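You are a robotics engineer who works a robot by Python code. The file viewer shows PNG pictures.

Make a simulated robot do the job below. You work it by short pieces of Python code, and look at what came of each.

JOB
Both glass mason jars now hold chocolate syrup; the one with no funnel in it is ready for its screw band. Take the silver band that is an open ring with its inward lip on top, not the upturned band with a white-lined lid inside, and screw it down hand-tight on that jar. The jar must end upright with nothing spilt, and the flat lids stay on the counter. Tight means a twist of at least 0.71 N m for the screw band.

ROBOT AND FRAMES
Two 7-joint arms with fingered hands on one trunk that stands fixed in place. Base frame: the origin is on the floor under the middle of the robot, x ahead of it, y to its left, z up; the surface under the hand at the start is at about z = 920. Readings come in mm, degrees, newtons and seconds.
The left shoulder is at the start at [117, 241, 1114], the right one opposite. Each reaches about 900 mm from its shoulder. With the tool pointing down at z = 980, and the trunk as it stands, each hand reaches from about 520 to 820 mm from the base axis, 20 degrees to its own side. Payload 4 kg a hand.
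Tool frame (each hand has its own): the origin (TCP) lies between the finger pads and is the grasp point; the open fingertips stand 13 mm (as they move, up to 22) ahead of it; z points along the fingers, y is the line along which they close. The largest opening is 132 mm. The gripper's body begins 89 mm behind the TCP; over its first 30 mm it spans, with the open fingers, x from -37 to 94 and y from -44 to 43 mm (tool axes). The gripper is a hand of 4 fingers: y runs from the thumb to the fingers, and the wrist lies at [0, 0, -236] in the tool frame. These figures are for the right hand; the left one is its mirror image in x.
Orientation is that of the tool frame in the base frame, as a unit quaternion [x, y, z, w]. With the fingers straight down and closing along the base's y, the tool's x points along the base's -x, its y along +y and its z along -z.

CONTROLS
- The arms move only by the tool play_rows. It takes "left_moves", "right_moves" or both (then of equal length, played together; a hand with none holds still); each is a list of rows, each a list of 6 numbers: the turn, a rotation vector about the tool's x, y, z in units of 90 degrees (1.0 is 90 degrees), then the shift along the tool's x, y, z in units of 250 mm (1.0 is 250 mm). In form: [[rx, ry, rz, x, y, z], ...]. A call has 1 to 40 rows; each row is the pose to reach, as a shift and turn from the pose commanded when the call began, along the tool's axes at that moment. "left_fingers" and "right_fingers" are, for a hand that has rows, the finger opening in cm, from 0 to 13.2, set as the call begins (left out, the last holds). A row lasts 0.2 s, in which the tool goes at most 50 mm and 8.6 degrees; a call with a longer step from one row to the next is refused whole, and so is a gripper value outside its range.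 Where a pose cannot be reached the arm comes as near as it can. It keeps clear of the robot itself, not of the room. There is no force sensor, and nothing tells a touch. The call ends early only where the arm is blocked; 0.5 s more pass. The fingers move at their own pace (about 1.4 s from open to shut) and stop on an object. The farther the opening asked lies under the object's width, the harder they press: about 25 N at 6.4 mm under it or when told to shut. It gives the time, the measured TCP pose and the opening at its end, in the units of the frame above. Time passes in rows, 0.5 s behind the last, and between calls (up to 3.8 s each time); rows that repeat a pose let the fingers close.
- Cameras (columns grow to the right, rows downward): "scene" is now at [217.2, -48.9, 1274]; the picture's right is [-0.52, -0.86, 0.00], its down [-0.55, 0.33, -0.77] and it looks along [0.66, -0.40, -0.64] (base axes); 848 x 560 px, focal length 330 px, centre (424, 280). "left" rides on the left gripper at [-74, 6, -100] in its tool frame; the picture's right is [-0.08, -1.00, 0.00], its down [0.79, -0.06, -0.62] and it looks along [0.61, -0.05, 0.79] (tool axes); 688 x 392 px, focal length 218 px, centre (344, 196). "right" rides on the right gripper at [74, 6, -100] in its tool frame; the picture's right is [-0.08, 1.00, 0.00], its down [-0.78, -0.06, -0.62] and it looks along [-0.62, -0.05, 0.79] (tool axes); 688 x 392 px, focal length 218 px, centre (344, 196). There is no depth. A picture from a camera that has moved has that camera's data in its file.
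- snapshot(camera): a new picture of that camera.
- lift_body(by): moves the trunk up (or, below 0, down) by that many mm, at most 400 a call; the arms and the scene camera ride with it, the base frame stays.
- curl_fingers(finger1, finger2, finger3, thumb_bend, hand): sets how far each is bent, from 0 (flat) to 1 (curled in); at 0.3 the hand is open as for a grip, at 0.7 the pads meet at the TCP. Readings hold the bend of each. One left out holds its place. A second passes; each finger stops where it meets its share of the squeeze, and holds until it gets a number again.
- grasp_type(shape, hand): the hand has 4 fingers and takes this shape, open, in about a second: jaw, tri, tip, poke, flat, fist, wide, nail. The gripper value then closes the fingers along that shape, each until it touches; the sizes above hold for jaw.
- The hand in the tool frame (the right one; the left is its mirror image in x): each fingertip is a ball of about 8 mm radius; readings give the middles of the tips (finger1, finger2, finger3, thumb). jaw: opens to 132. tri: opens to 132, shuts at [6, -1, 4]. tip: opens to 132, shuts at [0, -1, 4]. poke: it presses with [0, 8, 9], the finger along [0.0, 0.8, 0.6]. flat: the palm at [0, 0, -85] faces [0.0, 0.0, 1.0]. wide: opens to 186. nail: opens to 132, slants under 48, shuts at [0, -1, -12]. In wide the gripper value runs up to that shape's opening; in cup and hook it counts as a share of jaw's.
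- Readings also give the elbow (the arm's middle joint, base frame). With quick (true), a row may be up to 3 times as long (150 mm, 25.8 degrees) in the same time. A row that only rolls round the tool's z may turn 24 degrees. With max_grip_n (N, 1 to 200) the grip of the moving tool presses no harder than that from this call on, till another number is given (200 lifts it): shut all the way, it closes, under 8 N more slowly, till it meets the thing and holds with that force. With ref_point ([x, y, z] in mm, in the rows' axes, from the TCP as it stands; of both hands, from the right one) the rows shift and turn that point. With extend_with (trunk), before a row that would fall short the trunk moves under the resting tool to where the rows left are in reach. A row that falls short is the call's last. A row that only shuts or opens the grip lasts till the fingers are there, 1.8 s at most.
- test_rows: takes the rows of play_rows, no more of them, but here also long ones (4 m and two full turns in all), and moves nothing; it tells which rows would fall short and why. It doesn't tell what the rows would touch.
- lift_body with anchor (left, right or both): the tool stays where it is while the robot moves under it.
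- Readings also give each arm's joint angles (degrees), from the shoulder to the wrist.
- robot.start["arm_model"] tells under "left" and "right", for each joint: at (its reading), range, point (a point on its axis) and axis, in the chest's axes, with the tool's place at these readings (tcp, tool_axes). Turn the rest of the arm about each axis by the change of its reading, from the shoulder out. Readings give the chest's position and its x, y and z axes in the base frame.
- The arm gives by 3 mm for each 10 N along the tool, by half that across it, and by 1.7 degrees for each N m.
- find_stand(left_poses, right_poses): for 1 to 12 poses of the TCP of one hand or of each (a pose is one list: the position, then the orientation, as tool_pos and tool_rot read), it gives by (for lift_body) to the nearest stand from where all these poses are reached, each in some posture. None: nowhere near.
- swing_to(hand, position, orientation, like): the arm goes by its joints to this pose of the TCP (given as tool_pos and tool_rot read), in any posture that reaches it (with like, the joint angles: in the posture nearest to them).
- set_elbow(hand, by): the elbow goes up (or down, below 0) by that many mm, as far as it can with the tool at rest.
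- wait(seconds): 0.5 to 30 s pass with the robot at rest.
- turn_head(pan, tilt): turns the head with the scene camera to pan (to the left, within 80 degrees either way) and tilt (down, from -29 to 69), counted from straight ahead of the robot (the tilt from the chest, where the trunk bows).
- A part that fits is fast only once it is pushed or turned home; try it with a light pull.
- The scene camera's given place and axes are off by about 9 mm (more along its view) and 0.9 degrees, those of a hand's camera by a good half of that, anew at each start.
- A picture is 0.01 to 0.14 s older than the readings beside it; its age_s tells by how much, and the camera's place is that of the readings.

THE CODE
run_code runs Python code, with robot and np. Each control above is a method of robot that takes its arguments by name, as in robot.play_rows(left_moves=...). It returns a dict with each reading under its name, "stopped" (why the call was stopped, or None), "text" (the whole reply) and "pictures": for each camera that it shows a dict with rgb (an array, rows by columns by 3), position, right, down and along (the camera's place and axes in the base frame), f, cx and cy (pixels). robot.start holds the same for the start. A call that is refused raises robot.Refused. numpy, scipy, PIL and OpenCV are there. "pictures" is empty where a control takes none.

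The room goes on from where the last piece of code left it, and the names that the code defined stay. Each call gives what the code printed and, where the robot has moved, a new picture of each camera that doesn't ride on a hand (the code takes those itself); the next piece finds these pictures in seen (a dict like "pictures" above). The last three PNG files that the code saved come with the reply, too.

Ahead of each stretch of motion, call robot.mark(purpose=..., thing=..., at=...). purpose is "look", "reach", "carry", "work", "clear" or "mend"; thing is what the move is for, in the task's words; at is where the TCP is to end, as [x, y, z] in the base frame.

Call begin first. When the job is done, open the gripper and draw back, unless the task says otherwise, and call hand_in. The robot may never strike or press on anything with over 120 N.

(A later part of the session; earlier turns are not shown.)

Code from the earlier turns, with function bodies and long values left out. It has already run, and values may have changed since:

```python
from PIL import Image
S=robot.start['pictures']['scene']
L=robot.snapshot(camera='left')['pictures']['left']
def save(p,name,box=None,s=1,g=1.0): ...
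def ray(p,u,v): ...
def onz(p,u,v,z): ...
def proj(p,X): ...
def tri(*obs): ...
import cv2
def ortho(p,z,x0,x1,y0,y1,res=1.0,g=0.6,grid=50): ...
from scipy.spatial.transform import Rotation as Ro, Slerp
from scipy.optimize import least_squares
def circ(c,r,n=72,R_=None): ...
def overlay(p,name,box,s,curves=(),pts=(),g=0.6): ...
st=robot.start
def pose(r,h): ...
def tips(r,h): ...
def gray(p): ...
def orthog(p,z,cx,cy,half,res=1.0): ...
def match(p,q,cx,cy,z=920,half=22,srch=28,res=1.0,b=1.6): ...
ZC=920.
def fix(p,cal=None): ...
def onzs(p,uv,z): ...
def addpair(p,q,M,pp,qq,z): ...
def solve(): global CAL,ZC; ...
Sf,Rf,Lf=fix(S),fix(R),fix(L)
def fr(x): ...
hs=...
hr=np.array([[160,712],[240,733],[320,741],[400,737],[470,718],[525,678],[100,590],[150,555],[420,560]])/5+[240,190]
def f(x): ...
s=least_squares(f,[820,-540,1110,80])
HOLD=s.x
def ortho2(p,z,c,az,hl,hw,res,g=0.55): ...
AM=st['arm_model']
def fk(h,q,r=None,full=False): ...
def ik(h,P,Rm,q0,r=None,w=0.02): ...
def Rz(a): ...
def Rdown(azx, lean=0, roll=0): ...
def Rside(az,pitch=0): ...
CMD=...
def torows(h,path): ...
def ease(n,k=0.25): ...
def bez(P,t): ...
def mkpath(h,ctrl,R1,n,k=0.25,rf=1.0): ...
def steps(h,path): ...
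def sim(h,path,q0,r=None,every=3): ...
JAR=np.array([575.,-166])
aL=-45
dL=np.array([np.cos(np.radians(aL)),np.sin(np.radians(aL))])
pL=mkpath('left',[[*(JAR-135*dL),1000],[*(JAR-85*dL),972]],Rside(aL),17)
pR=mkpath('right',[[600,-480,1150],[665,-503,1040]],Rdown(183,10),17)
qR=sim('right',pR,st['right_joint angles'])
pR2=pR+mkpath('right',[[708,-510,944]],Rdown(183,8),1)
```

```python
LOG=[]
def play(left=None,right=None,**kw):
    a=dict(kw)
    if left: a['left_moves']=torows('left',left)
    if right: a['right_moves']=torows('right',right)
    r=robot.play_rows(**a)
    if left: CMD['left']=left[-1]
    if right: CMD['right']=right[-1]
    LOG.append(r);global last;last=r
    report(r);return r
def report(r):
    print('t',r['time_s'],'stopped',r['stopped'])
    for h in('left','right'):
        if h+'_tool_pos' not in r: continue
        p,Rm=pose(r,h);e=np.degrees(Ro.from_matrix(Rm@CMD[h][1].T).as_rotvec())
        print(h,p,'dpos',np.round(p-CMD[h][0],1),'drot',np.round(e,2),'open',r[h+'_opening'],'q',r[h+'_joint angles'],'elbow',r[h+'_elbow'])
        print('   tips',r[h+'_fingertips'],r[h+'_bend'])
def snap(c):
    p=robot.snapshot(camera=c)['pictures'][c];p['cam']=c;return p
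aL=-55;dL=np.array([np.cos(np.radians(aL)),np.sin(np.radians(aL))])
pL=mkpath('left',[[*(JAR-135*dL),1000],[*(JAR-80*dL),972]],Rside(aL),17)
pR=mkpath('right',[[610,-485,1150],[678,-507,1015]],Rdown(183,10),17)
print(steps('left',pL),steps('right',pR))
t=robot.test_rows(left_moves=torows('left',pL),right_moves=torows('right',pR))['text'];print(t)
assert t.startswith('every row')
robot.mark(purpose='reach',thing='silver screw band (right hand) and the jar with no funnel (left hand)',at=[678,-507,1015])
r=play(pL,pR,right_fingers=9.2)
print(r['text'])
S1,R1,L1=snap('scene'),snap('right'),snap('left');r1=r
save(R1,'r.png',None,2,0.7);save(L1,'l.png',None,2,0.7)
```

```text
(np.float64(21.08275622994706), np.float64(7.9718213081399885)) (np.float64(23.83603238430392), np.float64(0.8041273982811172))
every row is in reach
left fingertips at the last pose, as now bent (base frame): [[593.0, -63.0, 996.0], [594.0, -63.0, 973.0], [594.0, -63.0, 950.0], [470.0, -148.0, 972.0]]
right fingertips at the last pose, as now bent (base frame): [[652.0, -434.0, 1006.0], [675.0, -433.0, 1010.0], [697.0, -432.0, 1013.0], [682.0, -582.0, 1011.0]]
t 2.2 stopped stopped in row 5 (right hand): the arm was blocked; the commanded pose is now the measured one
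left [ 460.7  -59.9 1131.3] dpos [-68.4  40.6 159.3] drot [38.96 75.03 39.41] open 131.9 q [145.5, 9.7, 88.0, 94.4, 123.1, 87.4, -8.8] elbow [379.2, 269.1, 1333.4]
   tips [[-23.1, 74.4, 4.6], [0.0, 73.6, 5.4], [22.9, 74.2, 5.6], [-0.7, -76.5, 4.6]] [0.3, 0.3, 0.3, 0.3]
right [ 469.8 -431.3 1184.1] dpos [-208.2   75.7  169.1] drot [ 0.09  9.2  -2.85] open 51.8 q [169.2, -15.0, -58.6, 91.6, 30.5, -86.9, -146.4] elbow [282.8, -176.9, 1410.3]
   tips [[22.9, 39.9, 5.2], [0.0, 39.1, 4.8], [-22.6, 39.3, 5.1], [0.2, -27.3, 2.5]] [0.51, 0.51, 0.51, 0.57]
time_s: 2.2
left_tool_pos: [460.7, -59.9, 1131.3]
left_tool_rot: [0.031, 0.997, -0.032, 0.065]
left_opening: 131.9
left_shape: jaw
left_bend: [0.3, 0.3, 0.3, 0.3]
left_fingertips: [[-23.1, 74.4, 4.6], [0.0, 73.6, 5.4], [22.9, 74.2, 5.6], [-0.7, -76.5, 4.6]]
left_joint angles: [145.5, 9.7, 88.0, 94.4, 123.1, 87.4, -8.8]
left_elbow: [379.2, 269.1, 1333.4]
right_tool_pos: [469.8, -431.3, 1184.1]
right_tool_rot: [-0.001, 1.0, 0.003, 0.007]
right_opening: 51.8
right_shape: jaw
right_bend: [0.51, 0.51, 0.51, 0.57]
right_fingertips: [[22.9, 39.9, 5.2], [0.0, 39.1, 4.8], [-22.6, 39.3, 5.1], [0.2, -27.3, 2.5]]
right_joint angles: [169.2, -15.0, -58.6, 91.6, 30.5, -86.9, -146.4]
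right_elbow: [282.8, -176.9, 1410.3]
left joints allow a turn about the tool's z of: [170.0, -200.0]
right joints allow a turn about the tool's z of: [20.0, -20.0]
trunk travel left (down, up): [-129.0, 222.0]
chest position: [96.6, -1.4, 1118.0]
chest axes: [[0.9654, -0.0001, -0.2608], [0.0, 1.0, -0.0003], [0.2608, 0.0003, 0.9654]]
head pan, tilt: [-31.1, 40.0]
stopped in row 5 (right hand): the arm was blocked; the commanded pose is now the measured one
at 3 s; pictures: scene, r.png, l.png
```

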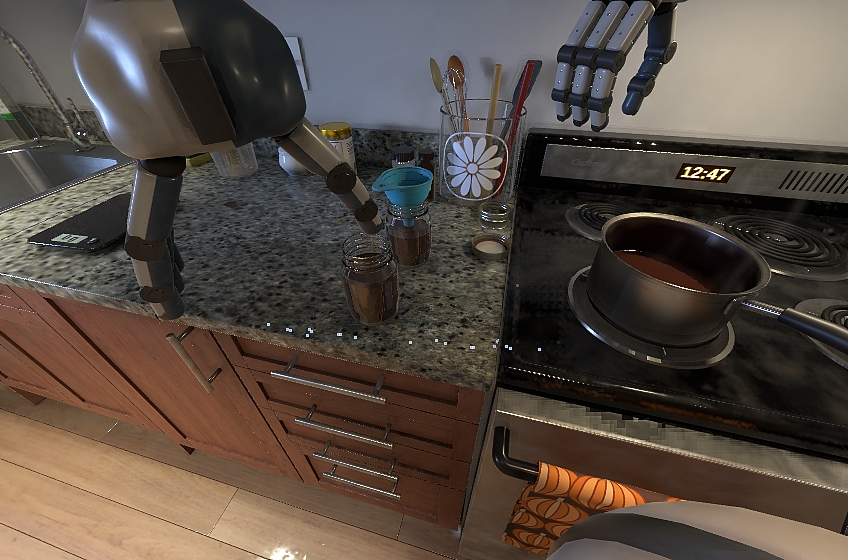

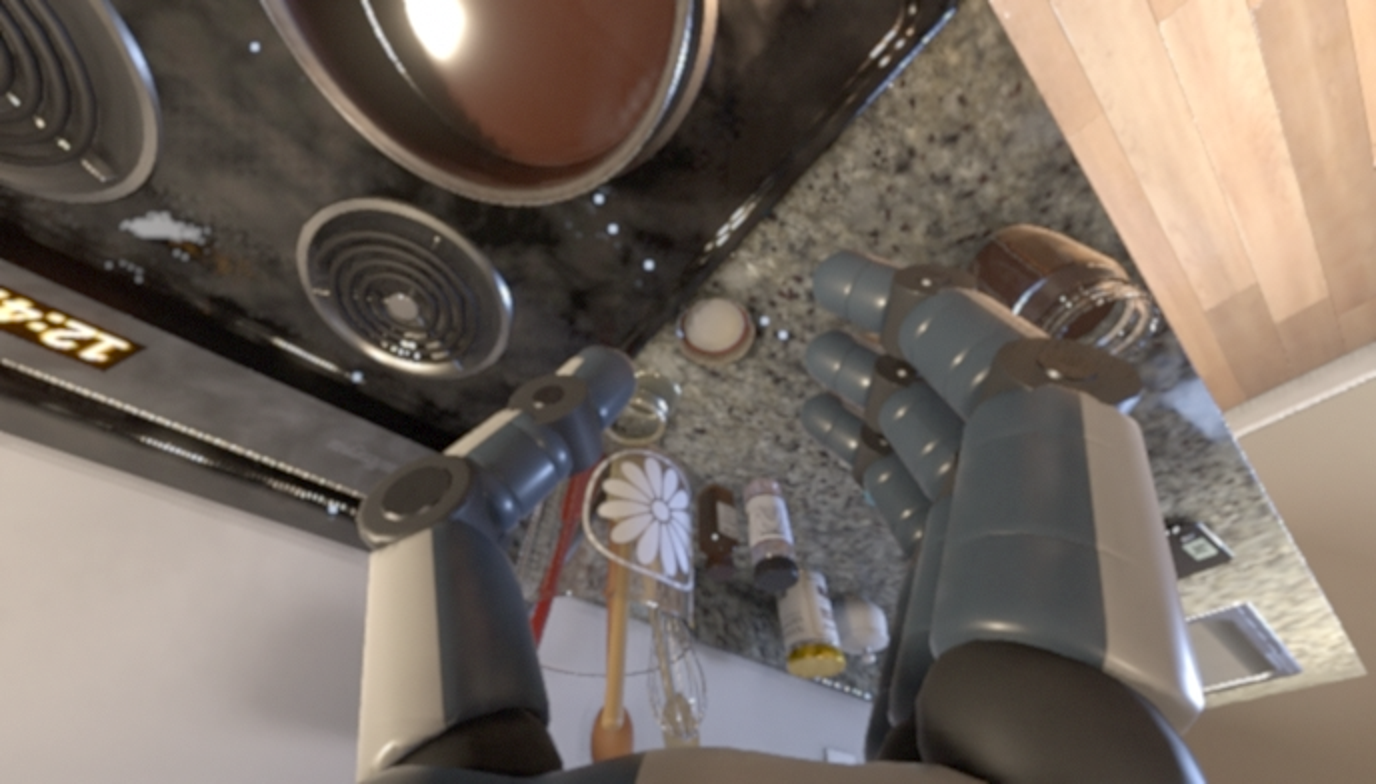

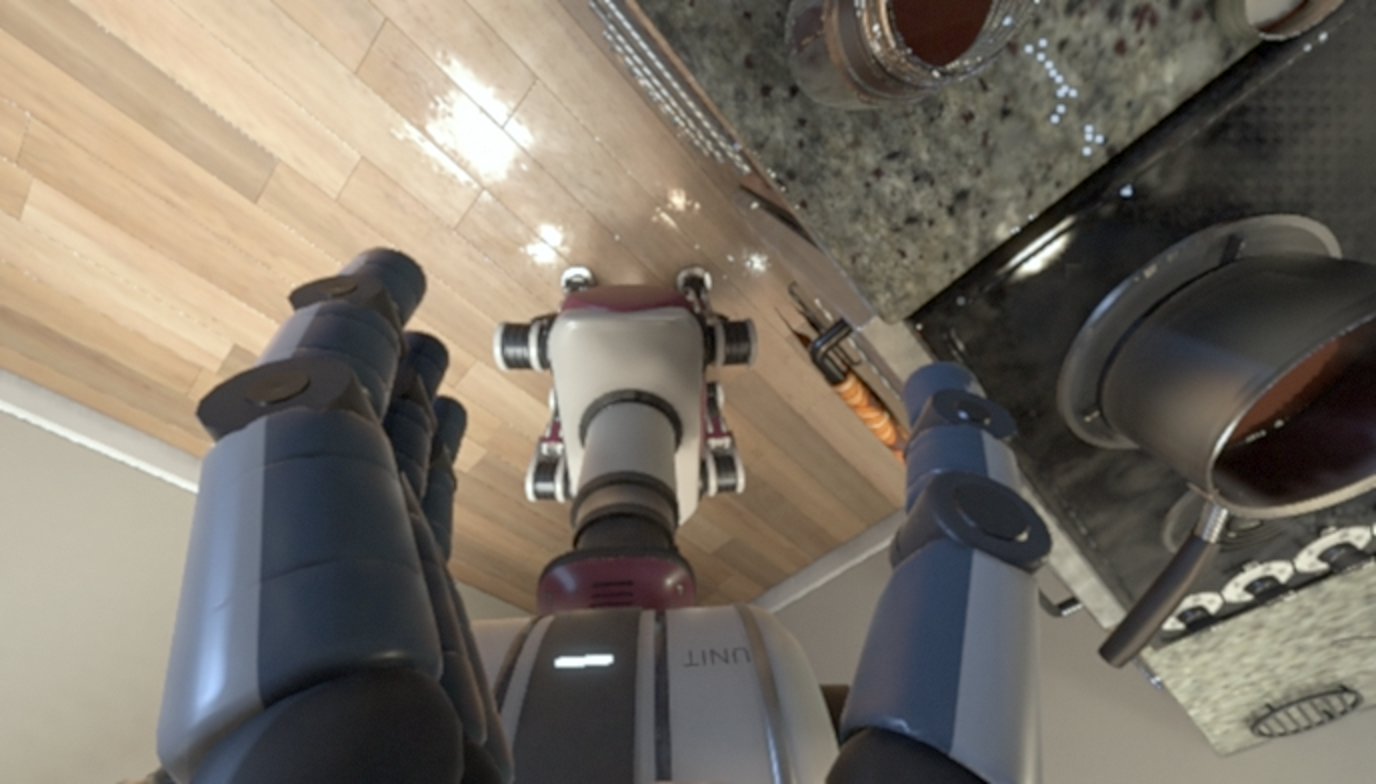

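```python
def sync(r):
    for h in('left','right'): CMD[h]=pose(r,h)
sync(r1)
robot.mark(purpose='look',thing='room above the counter, where the right arm was blocked',at=[470,-431,1184])
r=robot.turn_head(pan=-38,tilt=8);report(r);print(r['text'])
S2=snap('scene');save(S2,'a.png',None,1.6,0.7)
```

```text
t 4.1 stopped None
left [ 462.3  -59.1 1129.5] dpos [ 1.6  0.8 -1.8] drot [ 0.    0.11 -0.  ] open 131.9 q [145.3, 9.7, 87.9, 94.5, 123.0, 87.3, -8.8] elbow [380.7, 268.9, 1332.5]
   tips [[-23.1, 74.4, 4.6], [0.0, 73.6, 5.4], [22.9, 74.2, 5.6], [-0.7, -76.5, 4.6]] [0.3, 0.3, 0.3, 0.3]
right [ 471.6 -431.9 1184.8] dpos [ 1.8 -0.6  0.7] drot [ 0.12  0.23 -0.11] open 88.7 q [169.2, -14.9, -58.6, 91.4, 30.4, -87.0, -146.3] elbow [280.2, -180.5, 1407.2]
   tips [[23.1, 52.8, 4.7], [0.4, 52.8, 5.3], [-22.9, 53.2, 4.5], [0.1, -54.8, 3.2]] [0.42, 0.42, 0.42, 0.44]
time_s: 4.1
left_tool_pos: [462.3, -59.1, 1129.5]
left_tool_rot: [0.031, 0.997, -0.032, 0.064]
left_opening: 131.9
left_shape: jaw
left_bend: [0.3, 0.3, 0.3, 0.3]
left_fingertips: [[-23.1, 74.4, 4.6], [0.0, 73.6, 5.4], [22.9, 74.2, 5.6], [-0.7, -76.5, 4.6]]
left_joint angles: [145.3, 9.7, 87.9, 94.5, 123.0, 87.3, -8.8]
left_elbow: [380.7, 268.9, 1332.5]
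right_tool_pos: [471.6, -431.9, 1184.8]
right_tool_rot: [0.0, 1.0, 0.004, 0.005]
right_opening: 88.7
right_shape: jaw
right_bend: [0.42, 0.42, 0.42, 0.44]
right_fingertips: [[23.1, 52.8, 4.7], [0.4, 52.8, 5.3], [-22.9, 53.2, 4.5], [0.1, -54.8, 3.2]]
right_joint angles: [169.2, -14.9, -58.6, 91.4, 30.4, -87.0, -146.3]
right_elbow: [280.2, -180.5, 1407.2]
trunk travel left (down, up): [-129.0, 222.0]
chest position: [97.6, -0.2, 1119.4]
chest axes: [[0.9652, 0.0, -0.2614], [0.0, 1.0, 0.0], [0.2614, 0.0, 0.9652]]
head pan, tilt: [-38.1, 8.1]
at 4 s; pictures: scene, a.png
```

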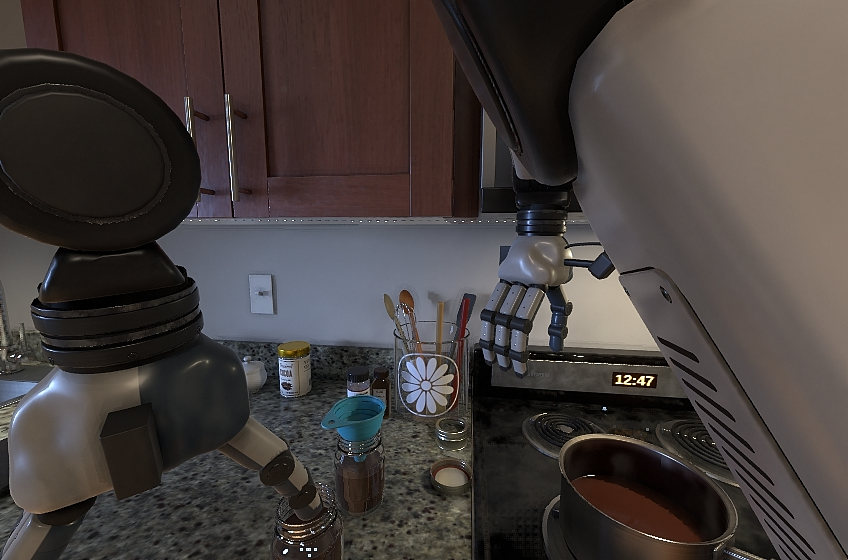

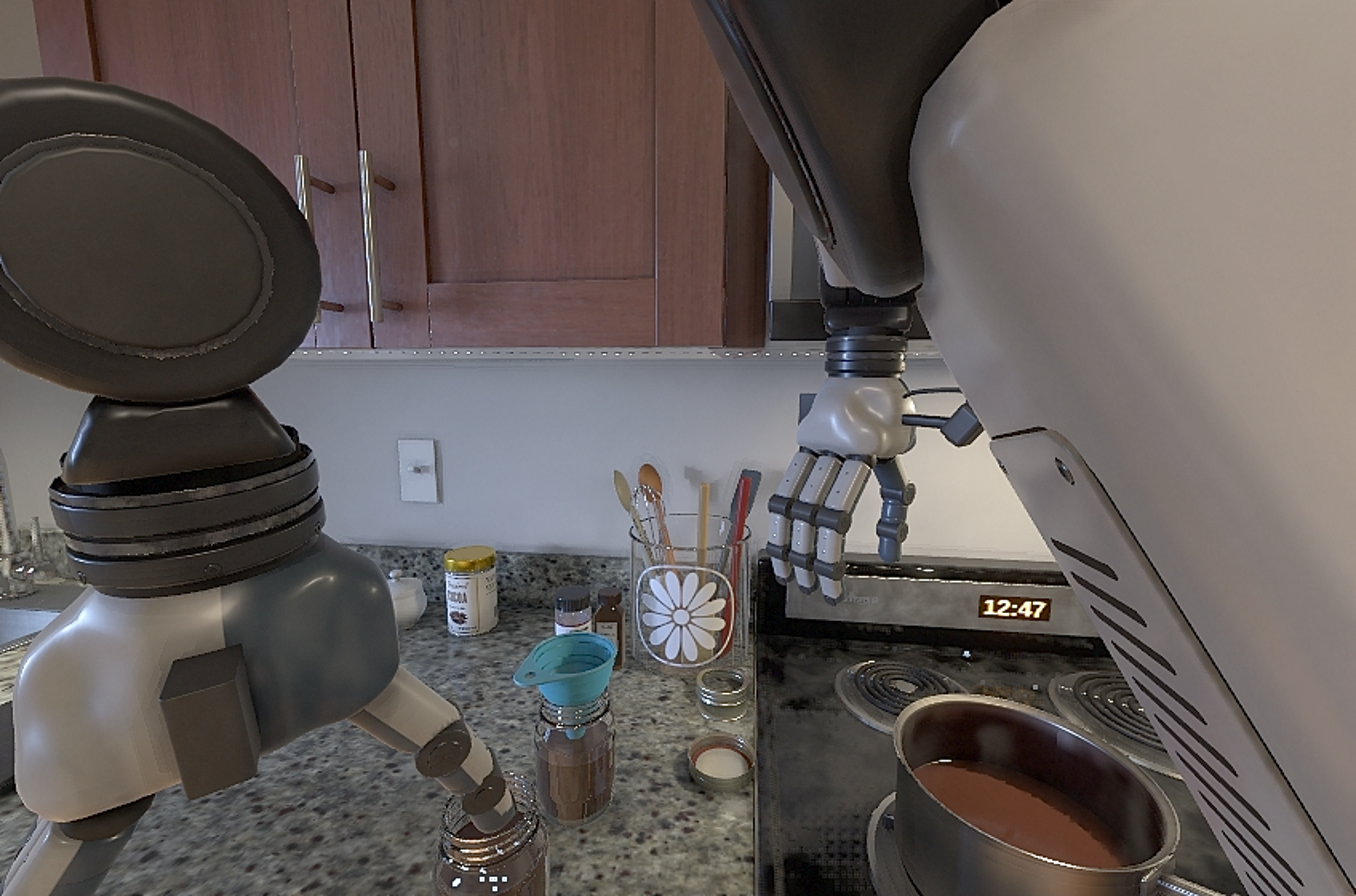

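```python
sync(r);r2=r
S2f=fix(S2);print({k:v for k,v in S2f.items() if k not in('rgb','_g')})
nv=np.array([np.cos(np.radians(-45.8)),np.sin(np.radians(-45.8)),0]);tv=np.array([-nv[1],nv[0],0])
def onn(p,u,v,n):
    o,d=ray(p,u,v);return o+d*(n-o@nv)/(d@nv)
print('front edge n',np.array([375,-228,0])@nv, 'ring',np.array([710,-510,0])@nv,np.array([710,-510,0])@tv,'jar',np.array([575,-166,0])@nv,np.array([575,-166,0])@tv)
for n in(660,700,740,780):
    for nm,u,v in(('cab',400,217),('cab right corner',478,217),('micro',495,212.5),('micro corner',482,212)):
        X=onn(S2f,u,v,n);print(n,nm,np.round(X),'t',round(X@tv))
print('backsplash base',onz(S2f,330,388,ZC)@nv)
for i in range(6):
    p,Rm=pR[i];w=p-236*Rm[:,2];print(i+1,np.round(w),round(w@nv),round(w@tv))
p,Rm=pose(r2,'right')
cs=[circ(p-d*Rm[:,2],rr,R_=Rm) for d,rr in((150,32),(181,35),(236,40))]
overlay(S2f,'a.png',(440,120,640,390),4,cs,pts=[(t,8) for t in tips(r2,'right')])
p,Rm=pose(r2,'left')
cs=[circ(p-d*Rm[:,2],rr,R_=Rm) for d,rr in((150,32),(181,35))]
overlay(S2f,'b.png',(0,20,340,560),2,cs,pts=[(t,8) for t in tips(r2,'left')]+[(p-236*Rm[:,2],45)])
```

```text
{'position': array([ 225.76564896,  -67.30979012, 1331.97349678]), 'right': array([-0.60401371, -0.79696805,  0.00306106]), 'down': array([-0.10546188,  0.07612019, -0.99150568]), 'along': array([ 0.78996533, -0.59920585, -0.13002738]), 'f': 329.6, 'cx': 424.0, 'cy': 280.0, 'age_s': 0.029, 'cam': 'scene'}
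front edge n 424.8925321147718 ring 860.611632928487 153.45232897601483 jar 519.8770950113548 296.4941923251699
660 cab [ 616. -321. 1359.] t 218
660 cab right corner [ 540. -396. 1358.] t 111
660 micro [ 524. -411. 1364.] t 89
660 micro corner [ 536. -399. 1365.] t 106
700 cab [ 651. -344. 1361.] t 227
700 cab right corner [ 567. -425. 1361.] t 111
700 micro [ 550. -442. 1367.] t 86
700 micro corner [ 563. -429. 1368.] t 105
740 cab [ 685. -366. 1364.] t 236
740 cab right corner [ 595. -454. 1363.] t 110
740 micro [ 576. -472. 1370.] t 84
740 micro corner [ 591. -458. 1371.] t 104
780 cab [ 719. -388. 1366.] t 245
780 cab right corner [ 623. -483. 1365.] t 110
780 micro [ 602. -502. 1373.] t 82
780 micro corner [ 618. -487. 1374.] t 103
backsplash base 1021.0033012758574
1 [ 463. -433. 1425.] 633 29
2 [ 470. -436. 1423.] 640 32
3 [ 481. -441. 1419.] 652 37
4 [ 496. -448. 1412.] 667 44
5 [ 514. -455. 1403.] 685 51
6 [ 531. -462. 1393.] 701 59
at 4 s; pictures: a.png, b.png
```

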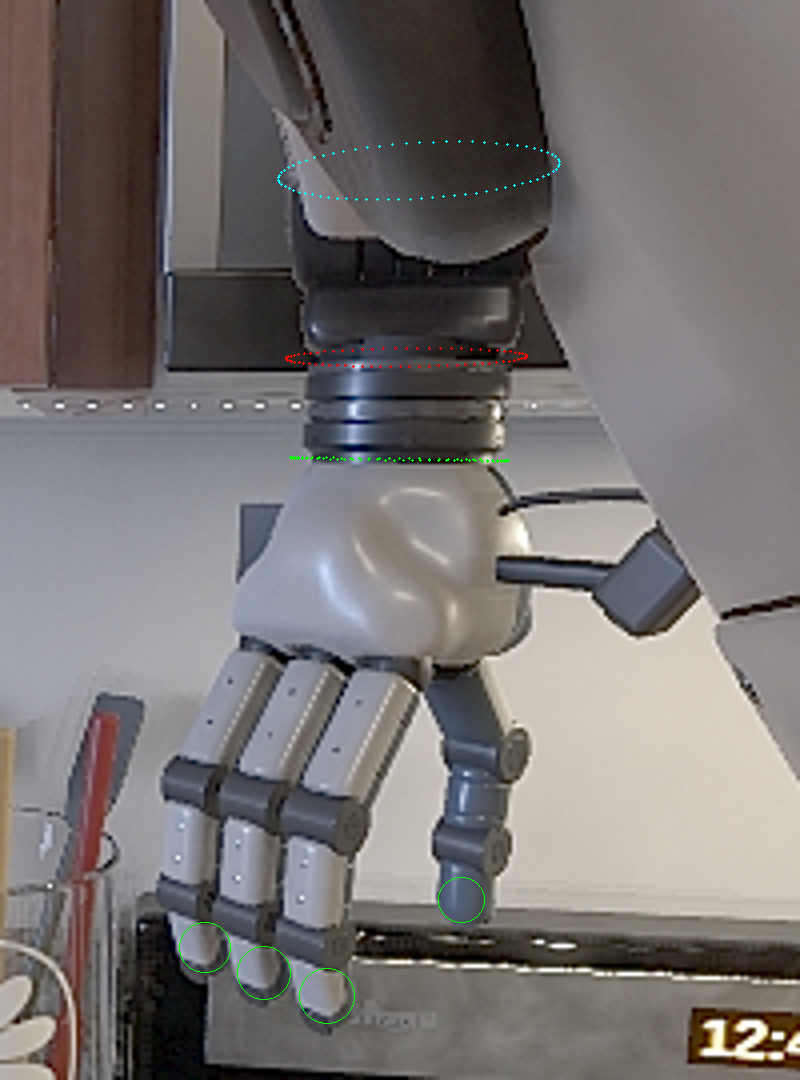

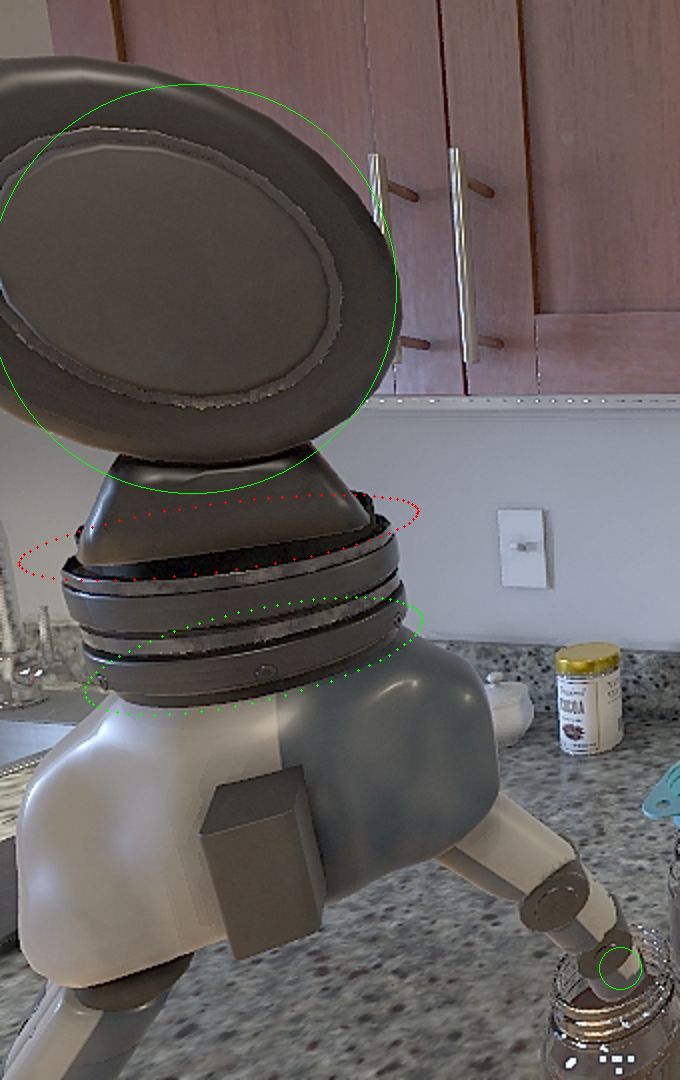

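```python
ps=np.array([[590,262],[606,226],[640,213],[700,221],[750,245],[771,275],[750,296],[700,293],[640,274]],float)
pr=np.array([[288,5],[340,100],[420,180],[530,226],[620,200],[690,100],[700,20]],float)/2
def f(x):
    P=np.r_[onzs(Sf,ps[1:],x[2]),onzs(Rf,pr,x[2])];return np.hypot(P[:,0]-x[0],P[:,1]-x[1])-x[3]
s=least_squares(f,[365,-503,1040,90]);print(np.round(s.x,1),np.round(s.fun,1));POT=s.x
def poly(h,pts,n,k=0.25):
    from scipy.interpolate import CubicSpline
    P=np.array([CMD[h][0]]+[np.array(p,float) for p in pts]);d=np.r_[0,np.cumsum(np.linalg.norm(np.diff(P,axis=0),axis=1))]
    return CubicSpline(d/d[-1],P,bc_type='natural')(ease(n,k))
p0,R0=CMD['right'];sl=Slerp([0,1],Ro.from_matrix([R0,Rdown(183,10)]))
n=17;E=ease(n)
pR=[(bez([p0,[500,-385,1060],[530,-380,1000],[678,-507,1005]],t),sl(min(1,t/0.5)).as_matrix()) for t in E]
pL=mkpath('left',[[*(JAR-135*dL),1000],[*(JAR-80*dL),972]],Rside(aL),n)
print(steps('left',pL),steps('right',pR))
q=np.array(r2['right_joint angles'])
for p,Rm in pR:
    q,e=ik('right',p,Rm,q,r2);J=fk('right',q,r2,True)[2];el,w=J[3],J[5]
    seg=[el+(w-el)*s for s in np.linspace(0,1,21)];rad=np.linspace(58,45,21)
    cl=min(np.hypot(max(0,680-X@nv),max(0,1361-X[2]))-rr for X,rr in zip(seg,rad))
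    hp=[p+Rm@np.array(v) for v in([0,-65,10],[0,-70,-45],[94,0,-89],[35,65,10],[35,-44,-89])]
    cp=min(np.hypot(max(0,np.hypot(*(X[:2]-POT[:2]))-POT[3]),max(0,X[2]-POT[2])) for X in hp)
    print(np.round(p),'wrist',np.round(w),round(w@nv),'elbow',np.round(el),'clear cab',round(cl),'pot',round(cp),np.round(q))
print(robot.test_rows(left_moves=torows('left',pL),right_moves=torows('right',pR))['text'])
```

```text
[ 364.2 -512.7 1031.7   93.4] [-2.7 -0.4  3.5 -0.1 -3.1  1.4 -0.2  2.7 -0.3 -0.2 -0.8  1.1 -0.   0.3
 -1.1]
(np.float64(17.88909325120349), np.float64(7.26860553575829)) (np.float64(31.48050107166529), np.float64(1.5398743240659967))
[ 473. -430. 1180.] wrist [ 469. -432. 1416.] 637 elbow [ 280. -176. 1411.] clear cab -2 pot 139 [ 169.  -15.  -58.   92.   31.  -86. -146.]
[ 475. -426. 1170.] wrist [ 470. -428. 1406.] 634 elbow [ 281. -172. 1409.] clear cab 1 pot 129 [ 169.  -16.  -58.   94.   32.  -84. -147.]
[ 479. -421. 1154.] wrist [ 470. -423. 1390.] 631 elbow [ 282. -166. 1407.] clear cab 4 pot 115 [ 169.  -17.  -57.   97.   34.  -81. -147.]
[ 485. -414. 1133.] wrist [ 471. -416. 1369.] 626 elbow [ 285. -160. 1404.] clear cab 9 pot 97 [ 168.  -18.  -55.  100.   36.  -78. -148.]
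[ 493. -407. 1110.] wrist [ 473. -409. 1345.] 623 elbow [ 288. -156. 1400.] clear cab 14 pot 80 [ 167.  -19.  -53.  104.   39.  -73. -150.]
[ 501. -403. 1089.] wrist [ 475. -405. 1323.] 622 elbow [ 293. -154. 1397.] clear cab 24 pot 71 [ 166.  -19.  -51.  106.   41.  -69. -151.]
[ 512. -402. 1070.] wrist [ 479. -403. 1304.] 623 elbow [ 300. -157. 1394.] clear cab 35 pot 71 [ 165.  -18.  -50.  107.   44.  -65. -152.]
[ 523. -403. 1053.] wrist [ 485. -405. 1287.] 628 elbow [ 307. -162. 1391.] clear cab 45 pot 78 [ 164.  -17.  -48.  108.   46.  -62. -154.]
[ 537. -407. 1039.] wrist [ 496. -409. 1272.] 639 elbow [ 318. -171. 1385.] clear cab 53 pot 83 [ 162.  -16.  -47.  107.   48.  -60. -154.]
[ 553. -414. 1028.] wrist [ 512. -416. 1261.] 656 elbow [ 332. -182. 1377.] clear cab 57 pot 74 [ 159.  -14.  -47.  104.   48.  -59. -154.]
[ 572. -425. 1019.] wrist [ 531. -427. 1251.] 677 elbow [ 346. -195. 1367.] clear cab 57 pot 68 [ 156.  -11.  -47.   99.   48.  -59. -153.]
[ 594. -440. 1012.] wrist [ 553. -442. 1244.] 702 elbow [ 362. -213. 1355.] clear cab 54 pot 69 [ 153.   -9.  -47.   93.   48.  -60. -151.]
[ 619. -458. 1007.] wrist [ 578. -461. 1240.] 733 elbow [ 378. -234. 1339.] clear cab 50 pot 77 [ 149.   -5.  -48.   86.   48.  -62. -149.]
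[ 642. -477. 1005.] wrist [ 601. -479. 1238.] 763 elbow [ 391. -255. 1322.] clear cab 47 pot 91 [ 146.   -1.  -48.   77.   47.  -65. -147.]
[ 661. -492. 1005.] wrist [ 620. -494. 1237.] 786 elbow [ 401. -274. 1307.] clear cab 47 pot 105 [ 143.    2.  -49.   70.   46.  -67. -145.]
[ 672. -502. 1005.] wrist [ 631. -504. 1238.] 802 elbow [ 406. -287. 1296.] clear cab 48 pot 116 [ 141.    4.  -49.   65.   46.  -69. -143.]
[ 678. -507. 1005.] wrist [ 637. -509. 1238.] 809 elbow [ 408. -294. 1290.] clear cab 49 pot 121 [ 140.    5.  -49.   62.   46.  -70. -142.]
every row is in reach
left fingertips at the last pose, as now bent (base frame): [[593.0, -61.0, 995.0], [593.0, -61.0, 972.0], [592.0, -61.0, 949.0], [469.0, -147.0, 972.0]]
right fingertips at the last pose, as now bent (base frame): [[654.0, -455.0, 996.0], [676.0, -454.0, 1000.0], [699.0, -453.0, 1004.0], [682.0, -562.0, 1002.0]]
at 4 s; pictures: scene
```

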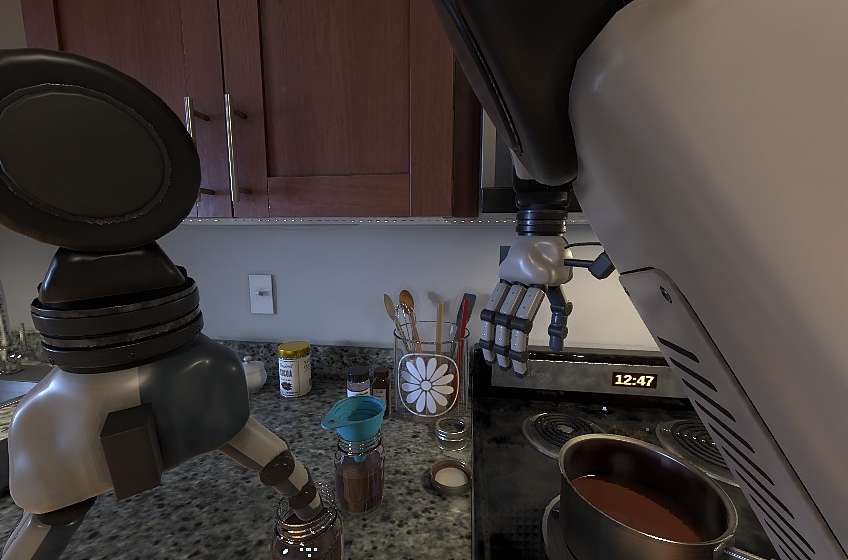

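```python
robot.mark(purpose='reach',thing='silver screw band (right hand) and the jar with no funnel (left hand)',at=[678,-507,1005])
r=play(pL,pR)
if r['stopped']: sync(r)
print(r['text'][-420:])
S3,R3,L3=snap('scene'),snap('right'),snap('left');r3=r
save(R3,'r.png',None,2,0.7);save(L3,'l.png',None,2,0.7)
```

```text
t 5.6 stopped None
left [ 478.8  -59.3 1074.7] dpos [-50.3  41.2 102.7] drot [30.14 58.27 30.41] open 131.9 q [143.7, 17.9, 84.0, 116.2, 101.0, 67.9, -2.5] elbow [380.8, 320.8, 1319.5]
   tips [[-23.1, 74.4, 4.6], [0.0, 73.6, 5.4], [22.9, 74.2, 5.6], [-0.7, -76.5, 4.6]] [0.3, 0.3, 0.3, 0.3]
right [ 484.4 -413.1 1128.5] dpos [-193.6   93.9  123.5] drot [ 0.33  6.11 -2.03] open 88.7 q [169.0, -17.3, -53.6, 101.5, 35.3, -75.8, -148.1] elbow [280.9, -161.5, 1406.6]
   tips [[23.1, 52.8, 4.7], [0.4, 52.8, 5.3], [-22.9, 53.2, 4.5], [-0.3, -56.3, 3.9]] [0.42, 0.42, 0.42, 0.44]
 the arm can: row 5 (row 5: the arm would meet the robot's body; short by 21.0 mm and 1.0 degrees)
left joints allow a turn about the tool's z of: [170.0, -180.0]
right joints allow a turn about the tool's z of: [0.0, -20.0]
trunk travel left (down, up): [-129.0, 222.0]
chest position: [97.5, -0.3, 1119.4]
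chest axes: [[0.9653, 0.0, -0.2613], [0.0, 1.0, 0.0001], [0.2613, -0.0001, 0.9653]]
head pan, tilt: [-38.1, 8.1]
at 6 s; pictures: scene, r.png, l.png
```

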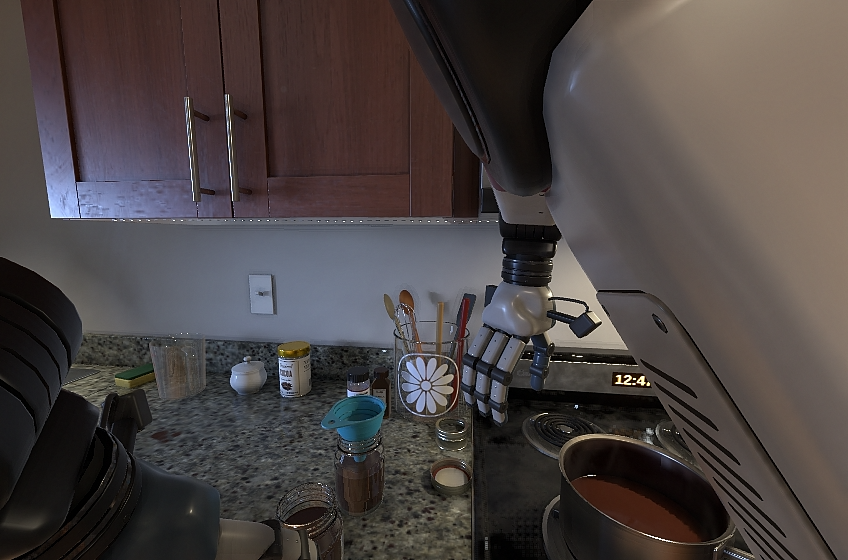

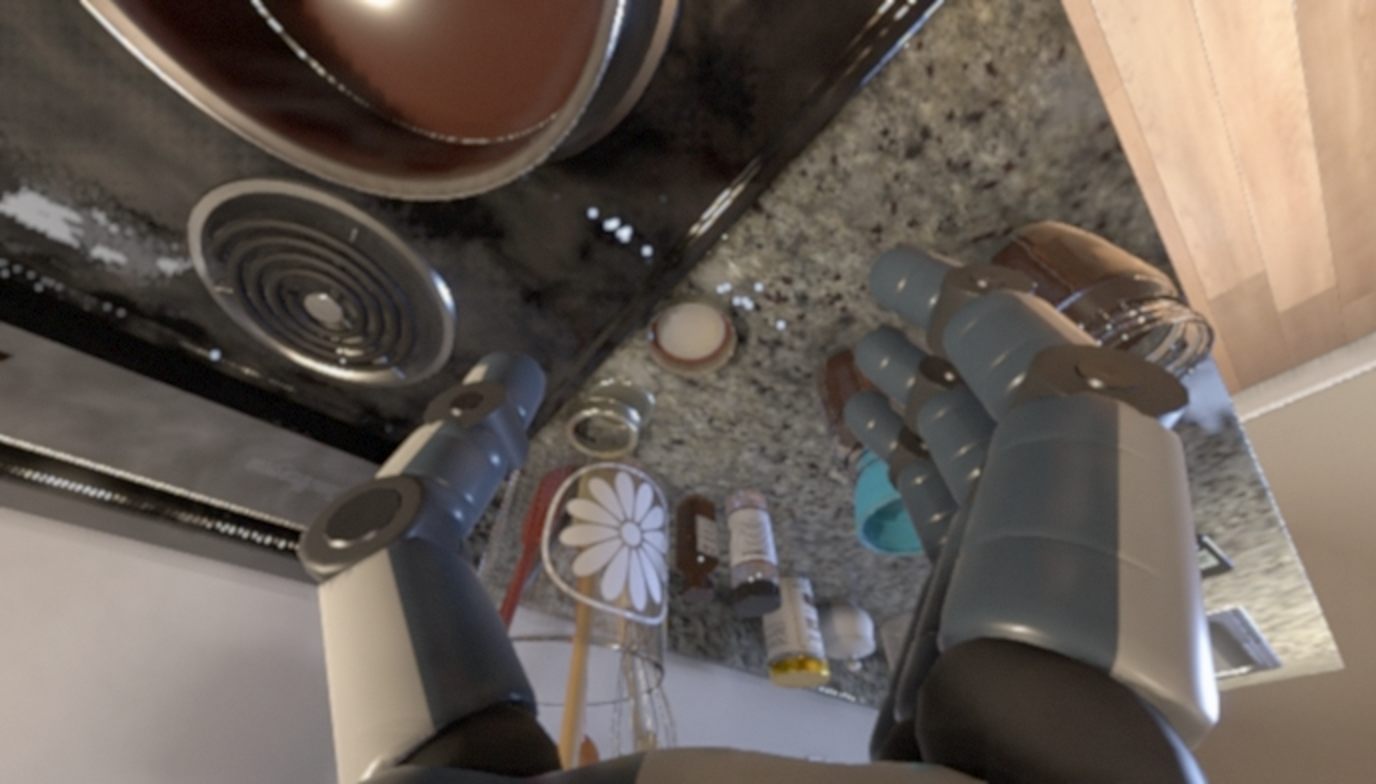

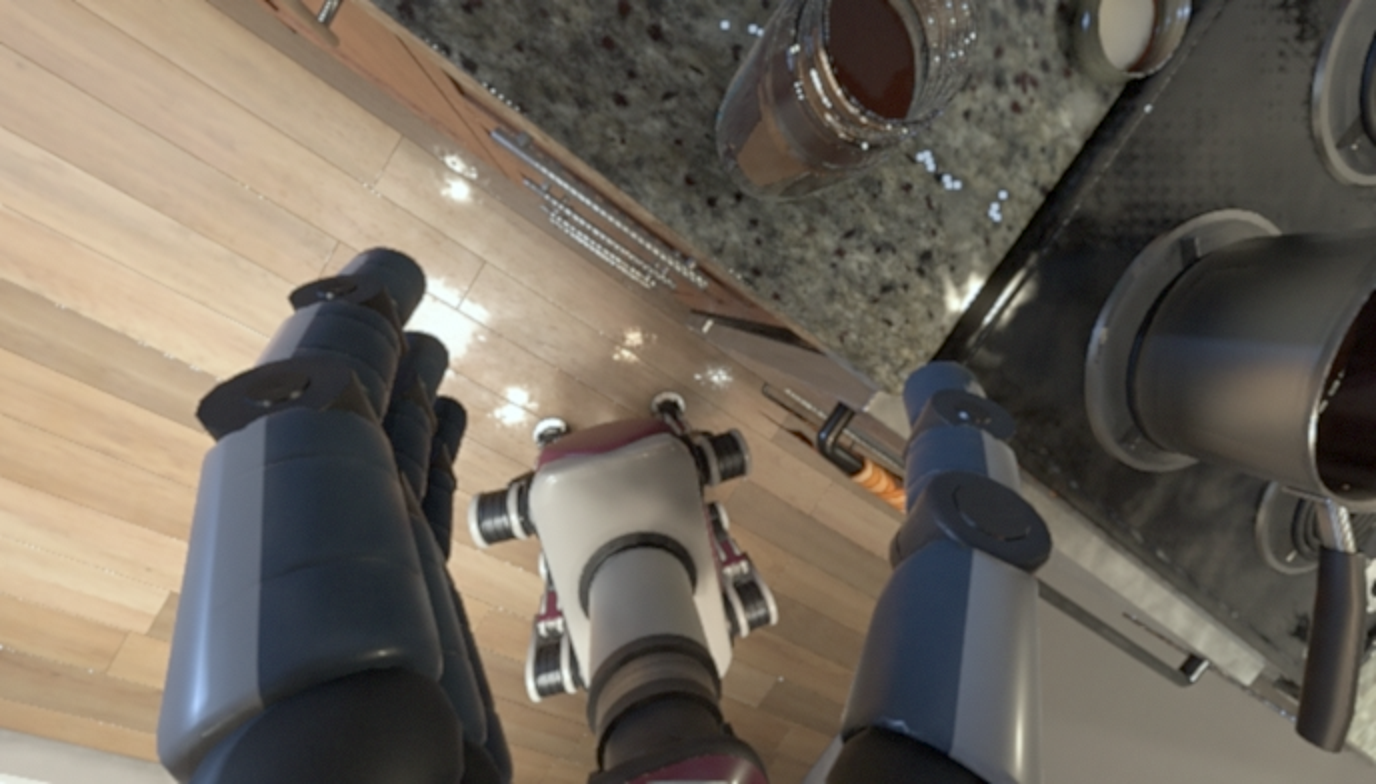

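```python
print(r3['text'][-900:-300])
sync(r3)
def swivel(h,q,r):
    J=fk(h,q,r,True)[2];s,e,w=J[1],J[3],J[5];a=(w-s)/np.linalg.norm(w-s);up=np.array([0,0,1.])-a[2]*a;up/=np.linalg.norm(up);rt=np.cross(a,up)
    return np.degrees(np.arctan2((e-s)@rt,(e-s)@up))
def iksw(h,P,Rm,sw,q0,r):
    lo,hi=np.array(AM[h]['range']).T
    def f(q):
        p,Rq=fk(h,q,r);return np.r_[p-P,3*np.degrees(Ro.from_matrix(Rq@Rm.T).as_rotvec()),0.5*(swivel(h,q,r)-sw)]
    s=least_squares(f,np.clip(q0,lo+.01,hi-.01),bounds=(lo,hi));return s.x,np.linalg.norm(s.fun)
qc=np.array(r3['right_joint angles']);print('now',swivel('right',qc,r3))
for nm,P,Rm in(('mid',[560,-420,1020],Rdown(183,10)),('hover',[678,-507,1005],Rdown(183,10)),('ring',[708,-510,935],Rdown(183,8)),('jar',[575,-166,1030],Rdown(270,0)),('jar hi',[575,-166,1100],Rdown(270,0))):
    q=qc
    for sw in(-30,0,20,40,60,80):
        q,e=iksw('right',np.array(P,float),Rm,sw,q,r3);print(nm,sw,np.round(q),round(e,1),np.round(fk('right',q,r3,True)[2][3]))
```

```text
7.9, 84.0, 116.2, 101.0, 67.9, -2.5]
left_elbow: [380.8, 320.8, 1319.5]
right_tool_pos: [484.4, -413.1, 1128.5]
right_tool_rot: [-0.008, 0.999, 0.005, 0.034]
right_opening: 88.7
right_shape: jaw
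right_bend: [0.42, 0.42, 0.42, 0.44]
right_fingertips: [[23.1, 52.8, 4.7], [0.4, 52.8, 5.3], [-22.9, 53.2, 4.5], [-0.3, -56.3, 3.9]]
right_joint angles: [169.0, -17.3, -53.6, 101.5, 35.3, -75.8, -148.1]
right_elbow: [280.9, -161.5, 1406.6]
right hand out of reach, approached as far as the arm can: row 5 (row 5: the arm would meet the robot's body; short by 21.0 mm and 1.0 degrees)
left joints allow a t
now -37.43025476215402
mid -30 [ 161.   -9.  -42.  102.   43.  -55. -150.] 0.0 [ 327. -206. 1385.]
mid 0 [ 170.    4.  -28.  102.   18.  -47. -131.] 4.5 [ 286. -279. 1412.]
mid 20 [ 170.    6.  -26.  101.   15.  -48. -128.] 14.0 [ 286. -288. 1411.]
mid 40 [ 170.    8.  -24.   99.   11.  -48. -125.] 23.5 [ 286. -300. 1409.]
mid 60 [ 170.   11.  -21.   97.    5.  -50. -120.] 32.7 [ 285. -317. 1405.]
mid 80 [159.  66.  46. 102. -74. -84. -64.] 0.0 [ 227. -547. 1228.]
hover -30 [ 142.    7.  -43.   62.   38.  -67. -139.] 0.0 [ 400. -307. 1300.]
hover 0 [ 150.   20.  -19.   62.    6.  -61. -123.] 0.0 [ 363. -368. 1319.]
hover 20 [ 152.   30.   -2.   62.  -17.  -62. -111.] 0.0 [ 343. -413. 1310.]
hover 40 [ 151.   39.   16.   62.  -38.  -67. -100.] 0.0 [ 327. -453. 1286.]
hover 60 [144.  48.  38.  62. -58. -75. -93.] 0.0 [ 320. -485. 1249.]
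hover 80 [132.  54.  65.  62. -75. -85. -88.] 0.0 [ 321. -505. 1203.]
ring -30 [ 132.   11.  -39.   51.   37.  -66. -134.] 0.0 [ 425. -328. 1241.]
ring 0 [ 137.   22.  -13.   51.    4.  -62. -121.] 0.0 [ 400. -378. 1256.]
ring 20 [ 138.   30.    5.   51.  -18.  -63. -111.] 0.0 [ 383. -414. 1249.]
ring 40 [ 135.   38.   24.   51.  -40.  -67. -102.] 0.0 [ 370. -445. 1229.]
ring 60 [129.  45.  47.  51. -60. -74. -96.] 0.0 [ 361. -469. 1199.]
ring 80 [119.  49.  73.  51. -78. -82. -93.] 0.0 [ 358. -483. 1162.]
jar -30 [ 169.   -7.    6.   96.    3.  -58. -172.] 13.7 [ 291. -196. 1408.]
jar 0 [ 169.   -4.    8.   96.    0.  -58. -171.] 0.0 [ 294. -212. 1408.]
jar 20 [ 165.   10.   23.   96.  -22.  -61. -153.] 0.0 [ 310. -287. 1395.]
jar 40 [ 158.   22.   39.   96.  -41.  -69. -139.] 0.0 [ 333. -351. 1359.]
jar 60 [ 146.   31.   58.   96.  -57.  -81. -128.] 0.0 [ 360. -398. 1302.]
jar 80 [ 130.   36.   81.   96.  -70.  -94. -121.] 0.0 [ 387. -420. 1233.]
jar hi -30 [ 170.   -6.    6.   84.    3.  -74. -172.] 18.5 [ 289. -202. 1410.]
jar hi 0 [ 170.    5.   19.   87.  -13.  -72. -161.] 7.9 [ 289. -261. 1412.]
jar hi 20 [ 170.    9.   24.   89.  -19.  -72. -156.] 0.0 [ 289. -285. 1409.]
jar hi 40 [ 162.   21.   41.   89.  -36.  -78. -142.] 0.0 [ 315. -345. 1377.]
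jar hi 60 [ 151.   29.   60.   89.  -51.  -88. -132.] 0.0 [ 346. -387. 1327.]
jar hi 80 [ 136.   34.   83.   89.  -65. -101. -124.] 0.0 [ 379. -406. 1265.]
at 6 s; pictures: none, as the robot has not moved
```

```python
HP=[[0,-65,12],[0,-75,-45],[94,0,-89],[94,0,-119],[35,65,12],[-35,65,12],[35,75,-45],[-35,75,-45],[35,-44,-89],[-37,-44,-89]]
def cyl(X,c,rad,top): return np.hypot(max(0,np.hypot(*(X[:2]-np.array(c)))-rad),max(0,X[2]-top))
def clear(q,r):
    p,Rm,J=fk('right',q,r,True);el,w=J[3],J[5]
    seg=[el+(w-el)*s for s in np.linspace(0,1,21)];rad=np.linspace(58,45,21)
    cl=min(np.hypot(max(0,685-X@nv),max(0,1361-X[2]))-rr for X,rr in zip(seg,rad))
    hp=[p+Rm@np.array(v) for v in HP]
    return p,Rm,el,w,dict(cab=round(cl),pot=round(min(cyl(X,POT[:2],POT[3],POT[2]) for X in hp)),fun=round(min(cyl(X,[677,-283],65,1065) for X in hp)),hold=round(min(cyl(X,HOLD[:2],HOLD[3]+10,1200) for X in hp)))
for P,sw in(([678,-507,1005],60),([620,-470,1005],60),([580,-440,1010],65),([550,-420,1020],70)):
    q1,e=iksw('right',np.array(P,float),Rdown(183,10),sw,[144,48,38,62,-58,-75,-93],r3);print(P,sw,np.round(q1),round(e,1))
    for s in np.linspace(0,1,9):
        p,Rm,el,w,c=clear(qc+(q1-qc)*s,r3);print('  ',np.round(p),'z',np.round(Rm[:,2],2),'w',np.round(w),'el',np.round(el),c)
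```

```text
[678, -507, 1005] 60 [144.  48.  38.  62. -58. -75. -93.] 0.0
   [ 484. -414. 1128.] z [ 0.07  0.01 -1.  ] w [ 469. -416. 1364.] el [ 281. -163. 1407.] {'cab': 15, 'pot': 90, 'fun': 119, 'hold': 231}
   [ 492. -409. 1077.] z [-0.13  0.04 -0.99] w [ 523. -419. 1311.] el [ 304. -207. 1402.] {'cab': 9, 'pot': 54, 'fun': 103, 'hold': 205}
   [ 504. -403. 1037.] z [-0.26  0.04 -0.96] w [ 566. -414. 1265.] el [ 322. -252. 1391.] {'cab': 38, 'pot': 62, 'fun': 84, 'hold': 184}
   [ 525. -398. 1007.] z [-0.32  0.03 -0.95] w [ 599. -405. 1231.] el [ 337. -295. 1374.] {'cab': 54, 'pot': 88, 'fun': 66, 'hold': 163}
   [ 553. -396.  987.] z [-0.3   0.01 -0.95] w [ 624. -398. 1212.] el [ 345. -337. 1354.] {'cab': 60, 'pot': 90, 'fun': 44, 'hold': 141}
   [ 587. -401.  976.] z [-0.23  0.01 -0.97] w [ 641. -402. 1207.] el [ 348. -378. 1330.] {'cab': 59, 'pot': 97, 'fun': 17, 'hold': 115}
   [ 623. -417.  977.] z [-0.11  0.01 -0.99] w [ 650. -420. 1212.] el [ 345. -416. 1304.] {'cab': 58, 'pot': 108, 'fun': 1, 'hold': 82}
   [ 656. -451.  988.] z [ 0.03  0.02 -1.  ] w [ 650. -456. 1224.] el [ 336. -452. 1277.] {'cab': 59, 'pot': 116, 'fun': 23, 'hold': 48}
   [ 678. -507. 1005.] z [ 0.17  0.01 -0.98] w [ 637. -509. 1238.] el [ 320. -485. 1249.] {'cab': 65, 'pot': 121, 'fun': 85, 'hold': 32}
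[620, -470, 1005] 60 [160.  53.  27.  84. -60. -70. -82.] 0.0
   [ 484. -414. 1128.] z [ 0.07  0.01 -1.  ] w [ 469. -416. 1364.] el [ 281. -163. 1407.] {'cab': 15, 'pot': 90, 'fun': 119, 'hold': 231}
   [ 474. -416. 1079.] z [-0.12  0.06 -0.99] w [ 503. -431. 1313.] el [ 293. -211. 1408.] {'cab': 9, 'pot': 38, 'fun': 119, 'hold': 222}
   [ 470. -416. 1041.] z [-0.26  0.08 -0.96] w [ 531. -435. 1268.] el [ 303. -260. 1404.] {'cab': 38, 'pot': 18, 'fun': 114, 'hold': 214}
   [ 475. -416. 1012.] z [-0.33  0.07 -0.94] w [ 553. -433. 1234.] el [ 308. -307. 1393.] {'cab': 54, 'pot': 25, 'fun': 108, 'hold': 203}
   [ 490. -417.  990.] z [-0.34  0.04 -0.94] w [ 570. -428. 1213.] el [ 308. -353. 1378.] {'cab': 61, 'pot': 44, 'fun': 97, 'hold': 187}
   [ 516. -419.  977.] z [-0.28  0.02 -0.96] w [ 582. -425. 1204.] el [ 304. -397. 1358.] {'cab': 62, 'pot': 59, 'fun': 79, 'hold': 166}
   [ 549. -426.  974.] z [-0.17  0.01 -0.99] w [ 588. -429. 1208.] el [ 296. -437. 1334.] {'cab': 60, 'pot': 56, 'fun': 56, 'hold': 141}
   [ 585. -441.  984.] z [-0.01  0.01 -1.  ] w [ 588. -444. 1220.] el [ 283. -474. 1306.] {'cab': 59, 'pot': 63, 'fun': 40, 'hold': 115}
   [ 620. -470. 1005.] z [ 0.17  0.01 -0.98] w [ 579. -472. 1238.] el [ 265. -507. 1276.] {'cab': 59, 'pot': 74, 'fun': 51, 'hold': 93}
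[580, -440, 1010] 65 [167.  57.  26.  97. -65. -72. -73.] 0.0
   [ 484. -414. 1128.] z [ 0.07  0.01 -1.  ] w [ 469. -416. 1364.] el [ 281. -163. 1407.] {'cab': 15, 'pot': 90, 'fun': 119, 'hold': 231}
   [ 462. -415. 1077.] z [-0.14  0.09 -0.99] w [ 495. -435. 1310.] el [ 289. -215. 1412.] {'cab': 13, 'pot': 29, 'fun': 128, 'hold': 233}
   [ 447. -414. 1039.] z [-0.29  0.12 -0.95] w [ 515. -442. 1264.] el [ 293. -266. 1409.] {'cab': 44, 'pot': 0, 'fun': 130, 'hold': 235}
   [ 442. -413. 1011.] z [-0.38  0.11 -0.92] w [ 531. -438. 1228.] el [ 293. -317. 1401.] {'cab': 62, 'pot': 0, 'fun': 133, 'hold': 233}
   [ 450. -412.  990.] z [-0.39  0.07 -0.92] w [ 543. -430. 1206.] el [ 289. -366. 1386.] {'cab': 70, 'pot': 3, 'fun': 128, 'hold': 223}
   [ 471. -412.  976.] z [-0.34  0.04 -0.94] w [ 551. -422. 1198.] el [ 280. -411. 1365.] {'cab': 72, 'pot': 26, 'fun': 114, 'hold': 207}
   [ 502. -414.  973.] z [-0.22  0.02 -0.98] w [ 554. -418. 1204.] el [ 268. -453. 1340.] {'cab': 72, 'pot': 49, 'fun': 89, 'hold': 185}
   [ 541. -422.  984.] z [-0.04  0.01 -1.  ] w [ 550. -424. 1220.] el [ 252. -491. 1310.] {'cab': 71, 'pot': 50, 'fun': 61, 'hold': 161}
   [ 580. -440. 1010.] z [ 0.17  0.01 -0.98] w [ 539. -442. 1243.] el [ 233. -523. 1275.] {'cab': 66, 'pot': 60, 'fun': 45, 'hold': 139}
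[550, -420, 1020] 70 [170.  63.  31. 104. -69. -78. -66.] 1.2
   [ 484. -414. 1128.] z [ 0.07  0.01 -1.  ] w [ 469. -416. 1364.] el [ 281. -163. 1407.] {'cab': 15, 'pot': 90, 'fun': 119, 'hold': 231}
   [ 454. -411. 1073.] z [-0.16  0.11 -0.98] w [ 492. -437. 1305.] el [ 287. -218. 1413.] {'cab': 18, 'pot': 22, 'fun': 133, 'hold': 240}
   [ 431. -404. 1034.] z [-0.33  0.16 -0.93] w [ 509. -442. 1254.] el [ 289. -274. 1411.] {'cab': 53, 'pot': 0, 'fun': 139, 'hold': 250}
   [ 419. -399. 1007.] z [-0.44  0.15 -0.89] w [ 523. -435. 1216.] el [ 287. -328. 1401.] {'cab': 72, 'pot': 0, 'fun': 149, 'hold': 254}
   [ 422. -396.  988.] z [-0.47  0.11 -0.88] w [ 532. -421. 1195.] el [ 280. -379. 1385.] {'cab': 80, 'pot': 0, 'fun': 150, 'hold': 250}
   [ 439. -395.  976.] z [-0.41  0.06 -0.91] w [ 537. -408. 1191.] el [ 269. -427. 1362.] {'cab': 83, 'pot': 5, 'fun': 138, 'hold': 237}
   [ 470. -395.  975.] z [-0.28  0.02 -0.96] w [ 536. -401. 1202.] el [ 254. -470. 1333.] {'cab': 84, 'pot': 35, 'fun': 115, 'hold': 217}
   [ 510. -402.  989.] z [-0.07  0.01 -1.  ] w [ 527. -405. 1224.] el [ 235. -508. 1298.] {'cab': 83, 'pot': 55, 'fun': 83, 'hold': 194}
   [ 550. -420. 1020.] z [ 0.17  0.01 -0.99] w [ 510. -422. 1253.] el [ 214. -539. 1259.] {'cab': 67, 'pot': 64, 'fun': 52, 'hold': 174}
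at 6 s; pictures: none, as the robot has not moved
```

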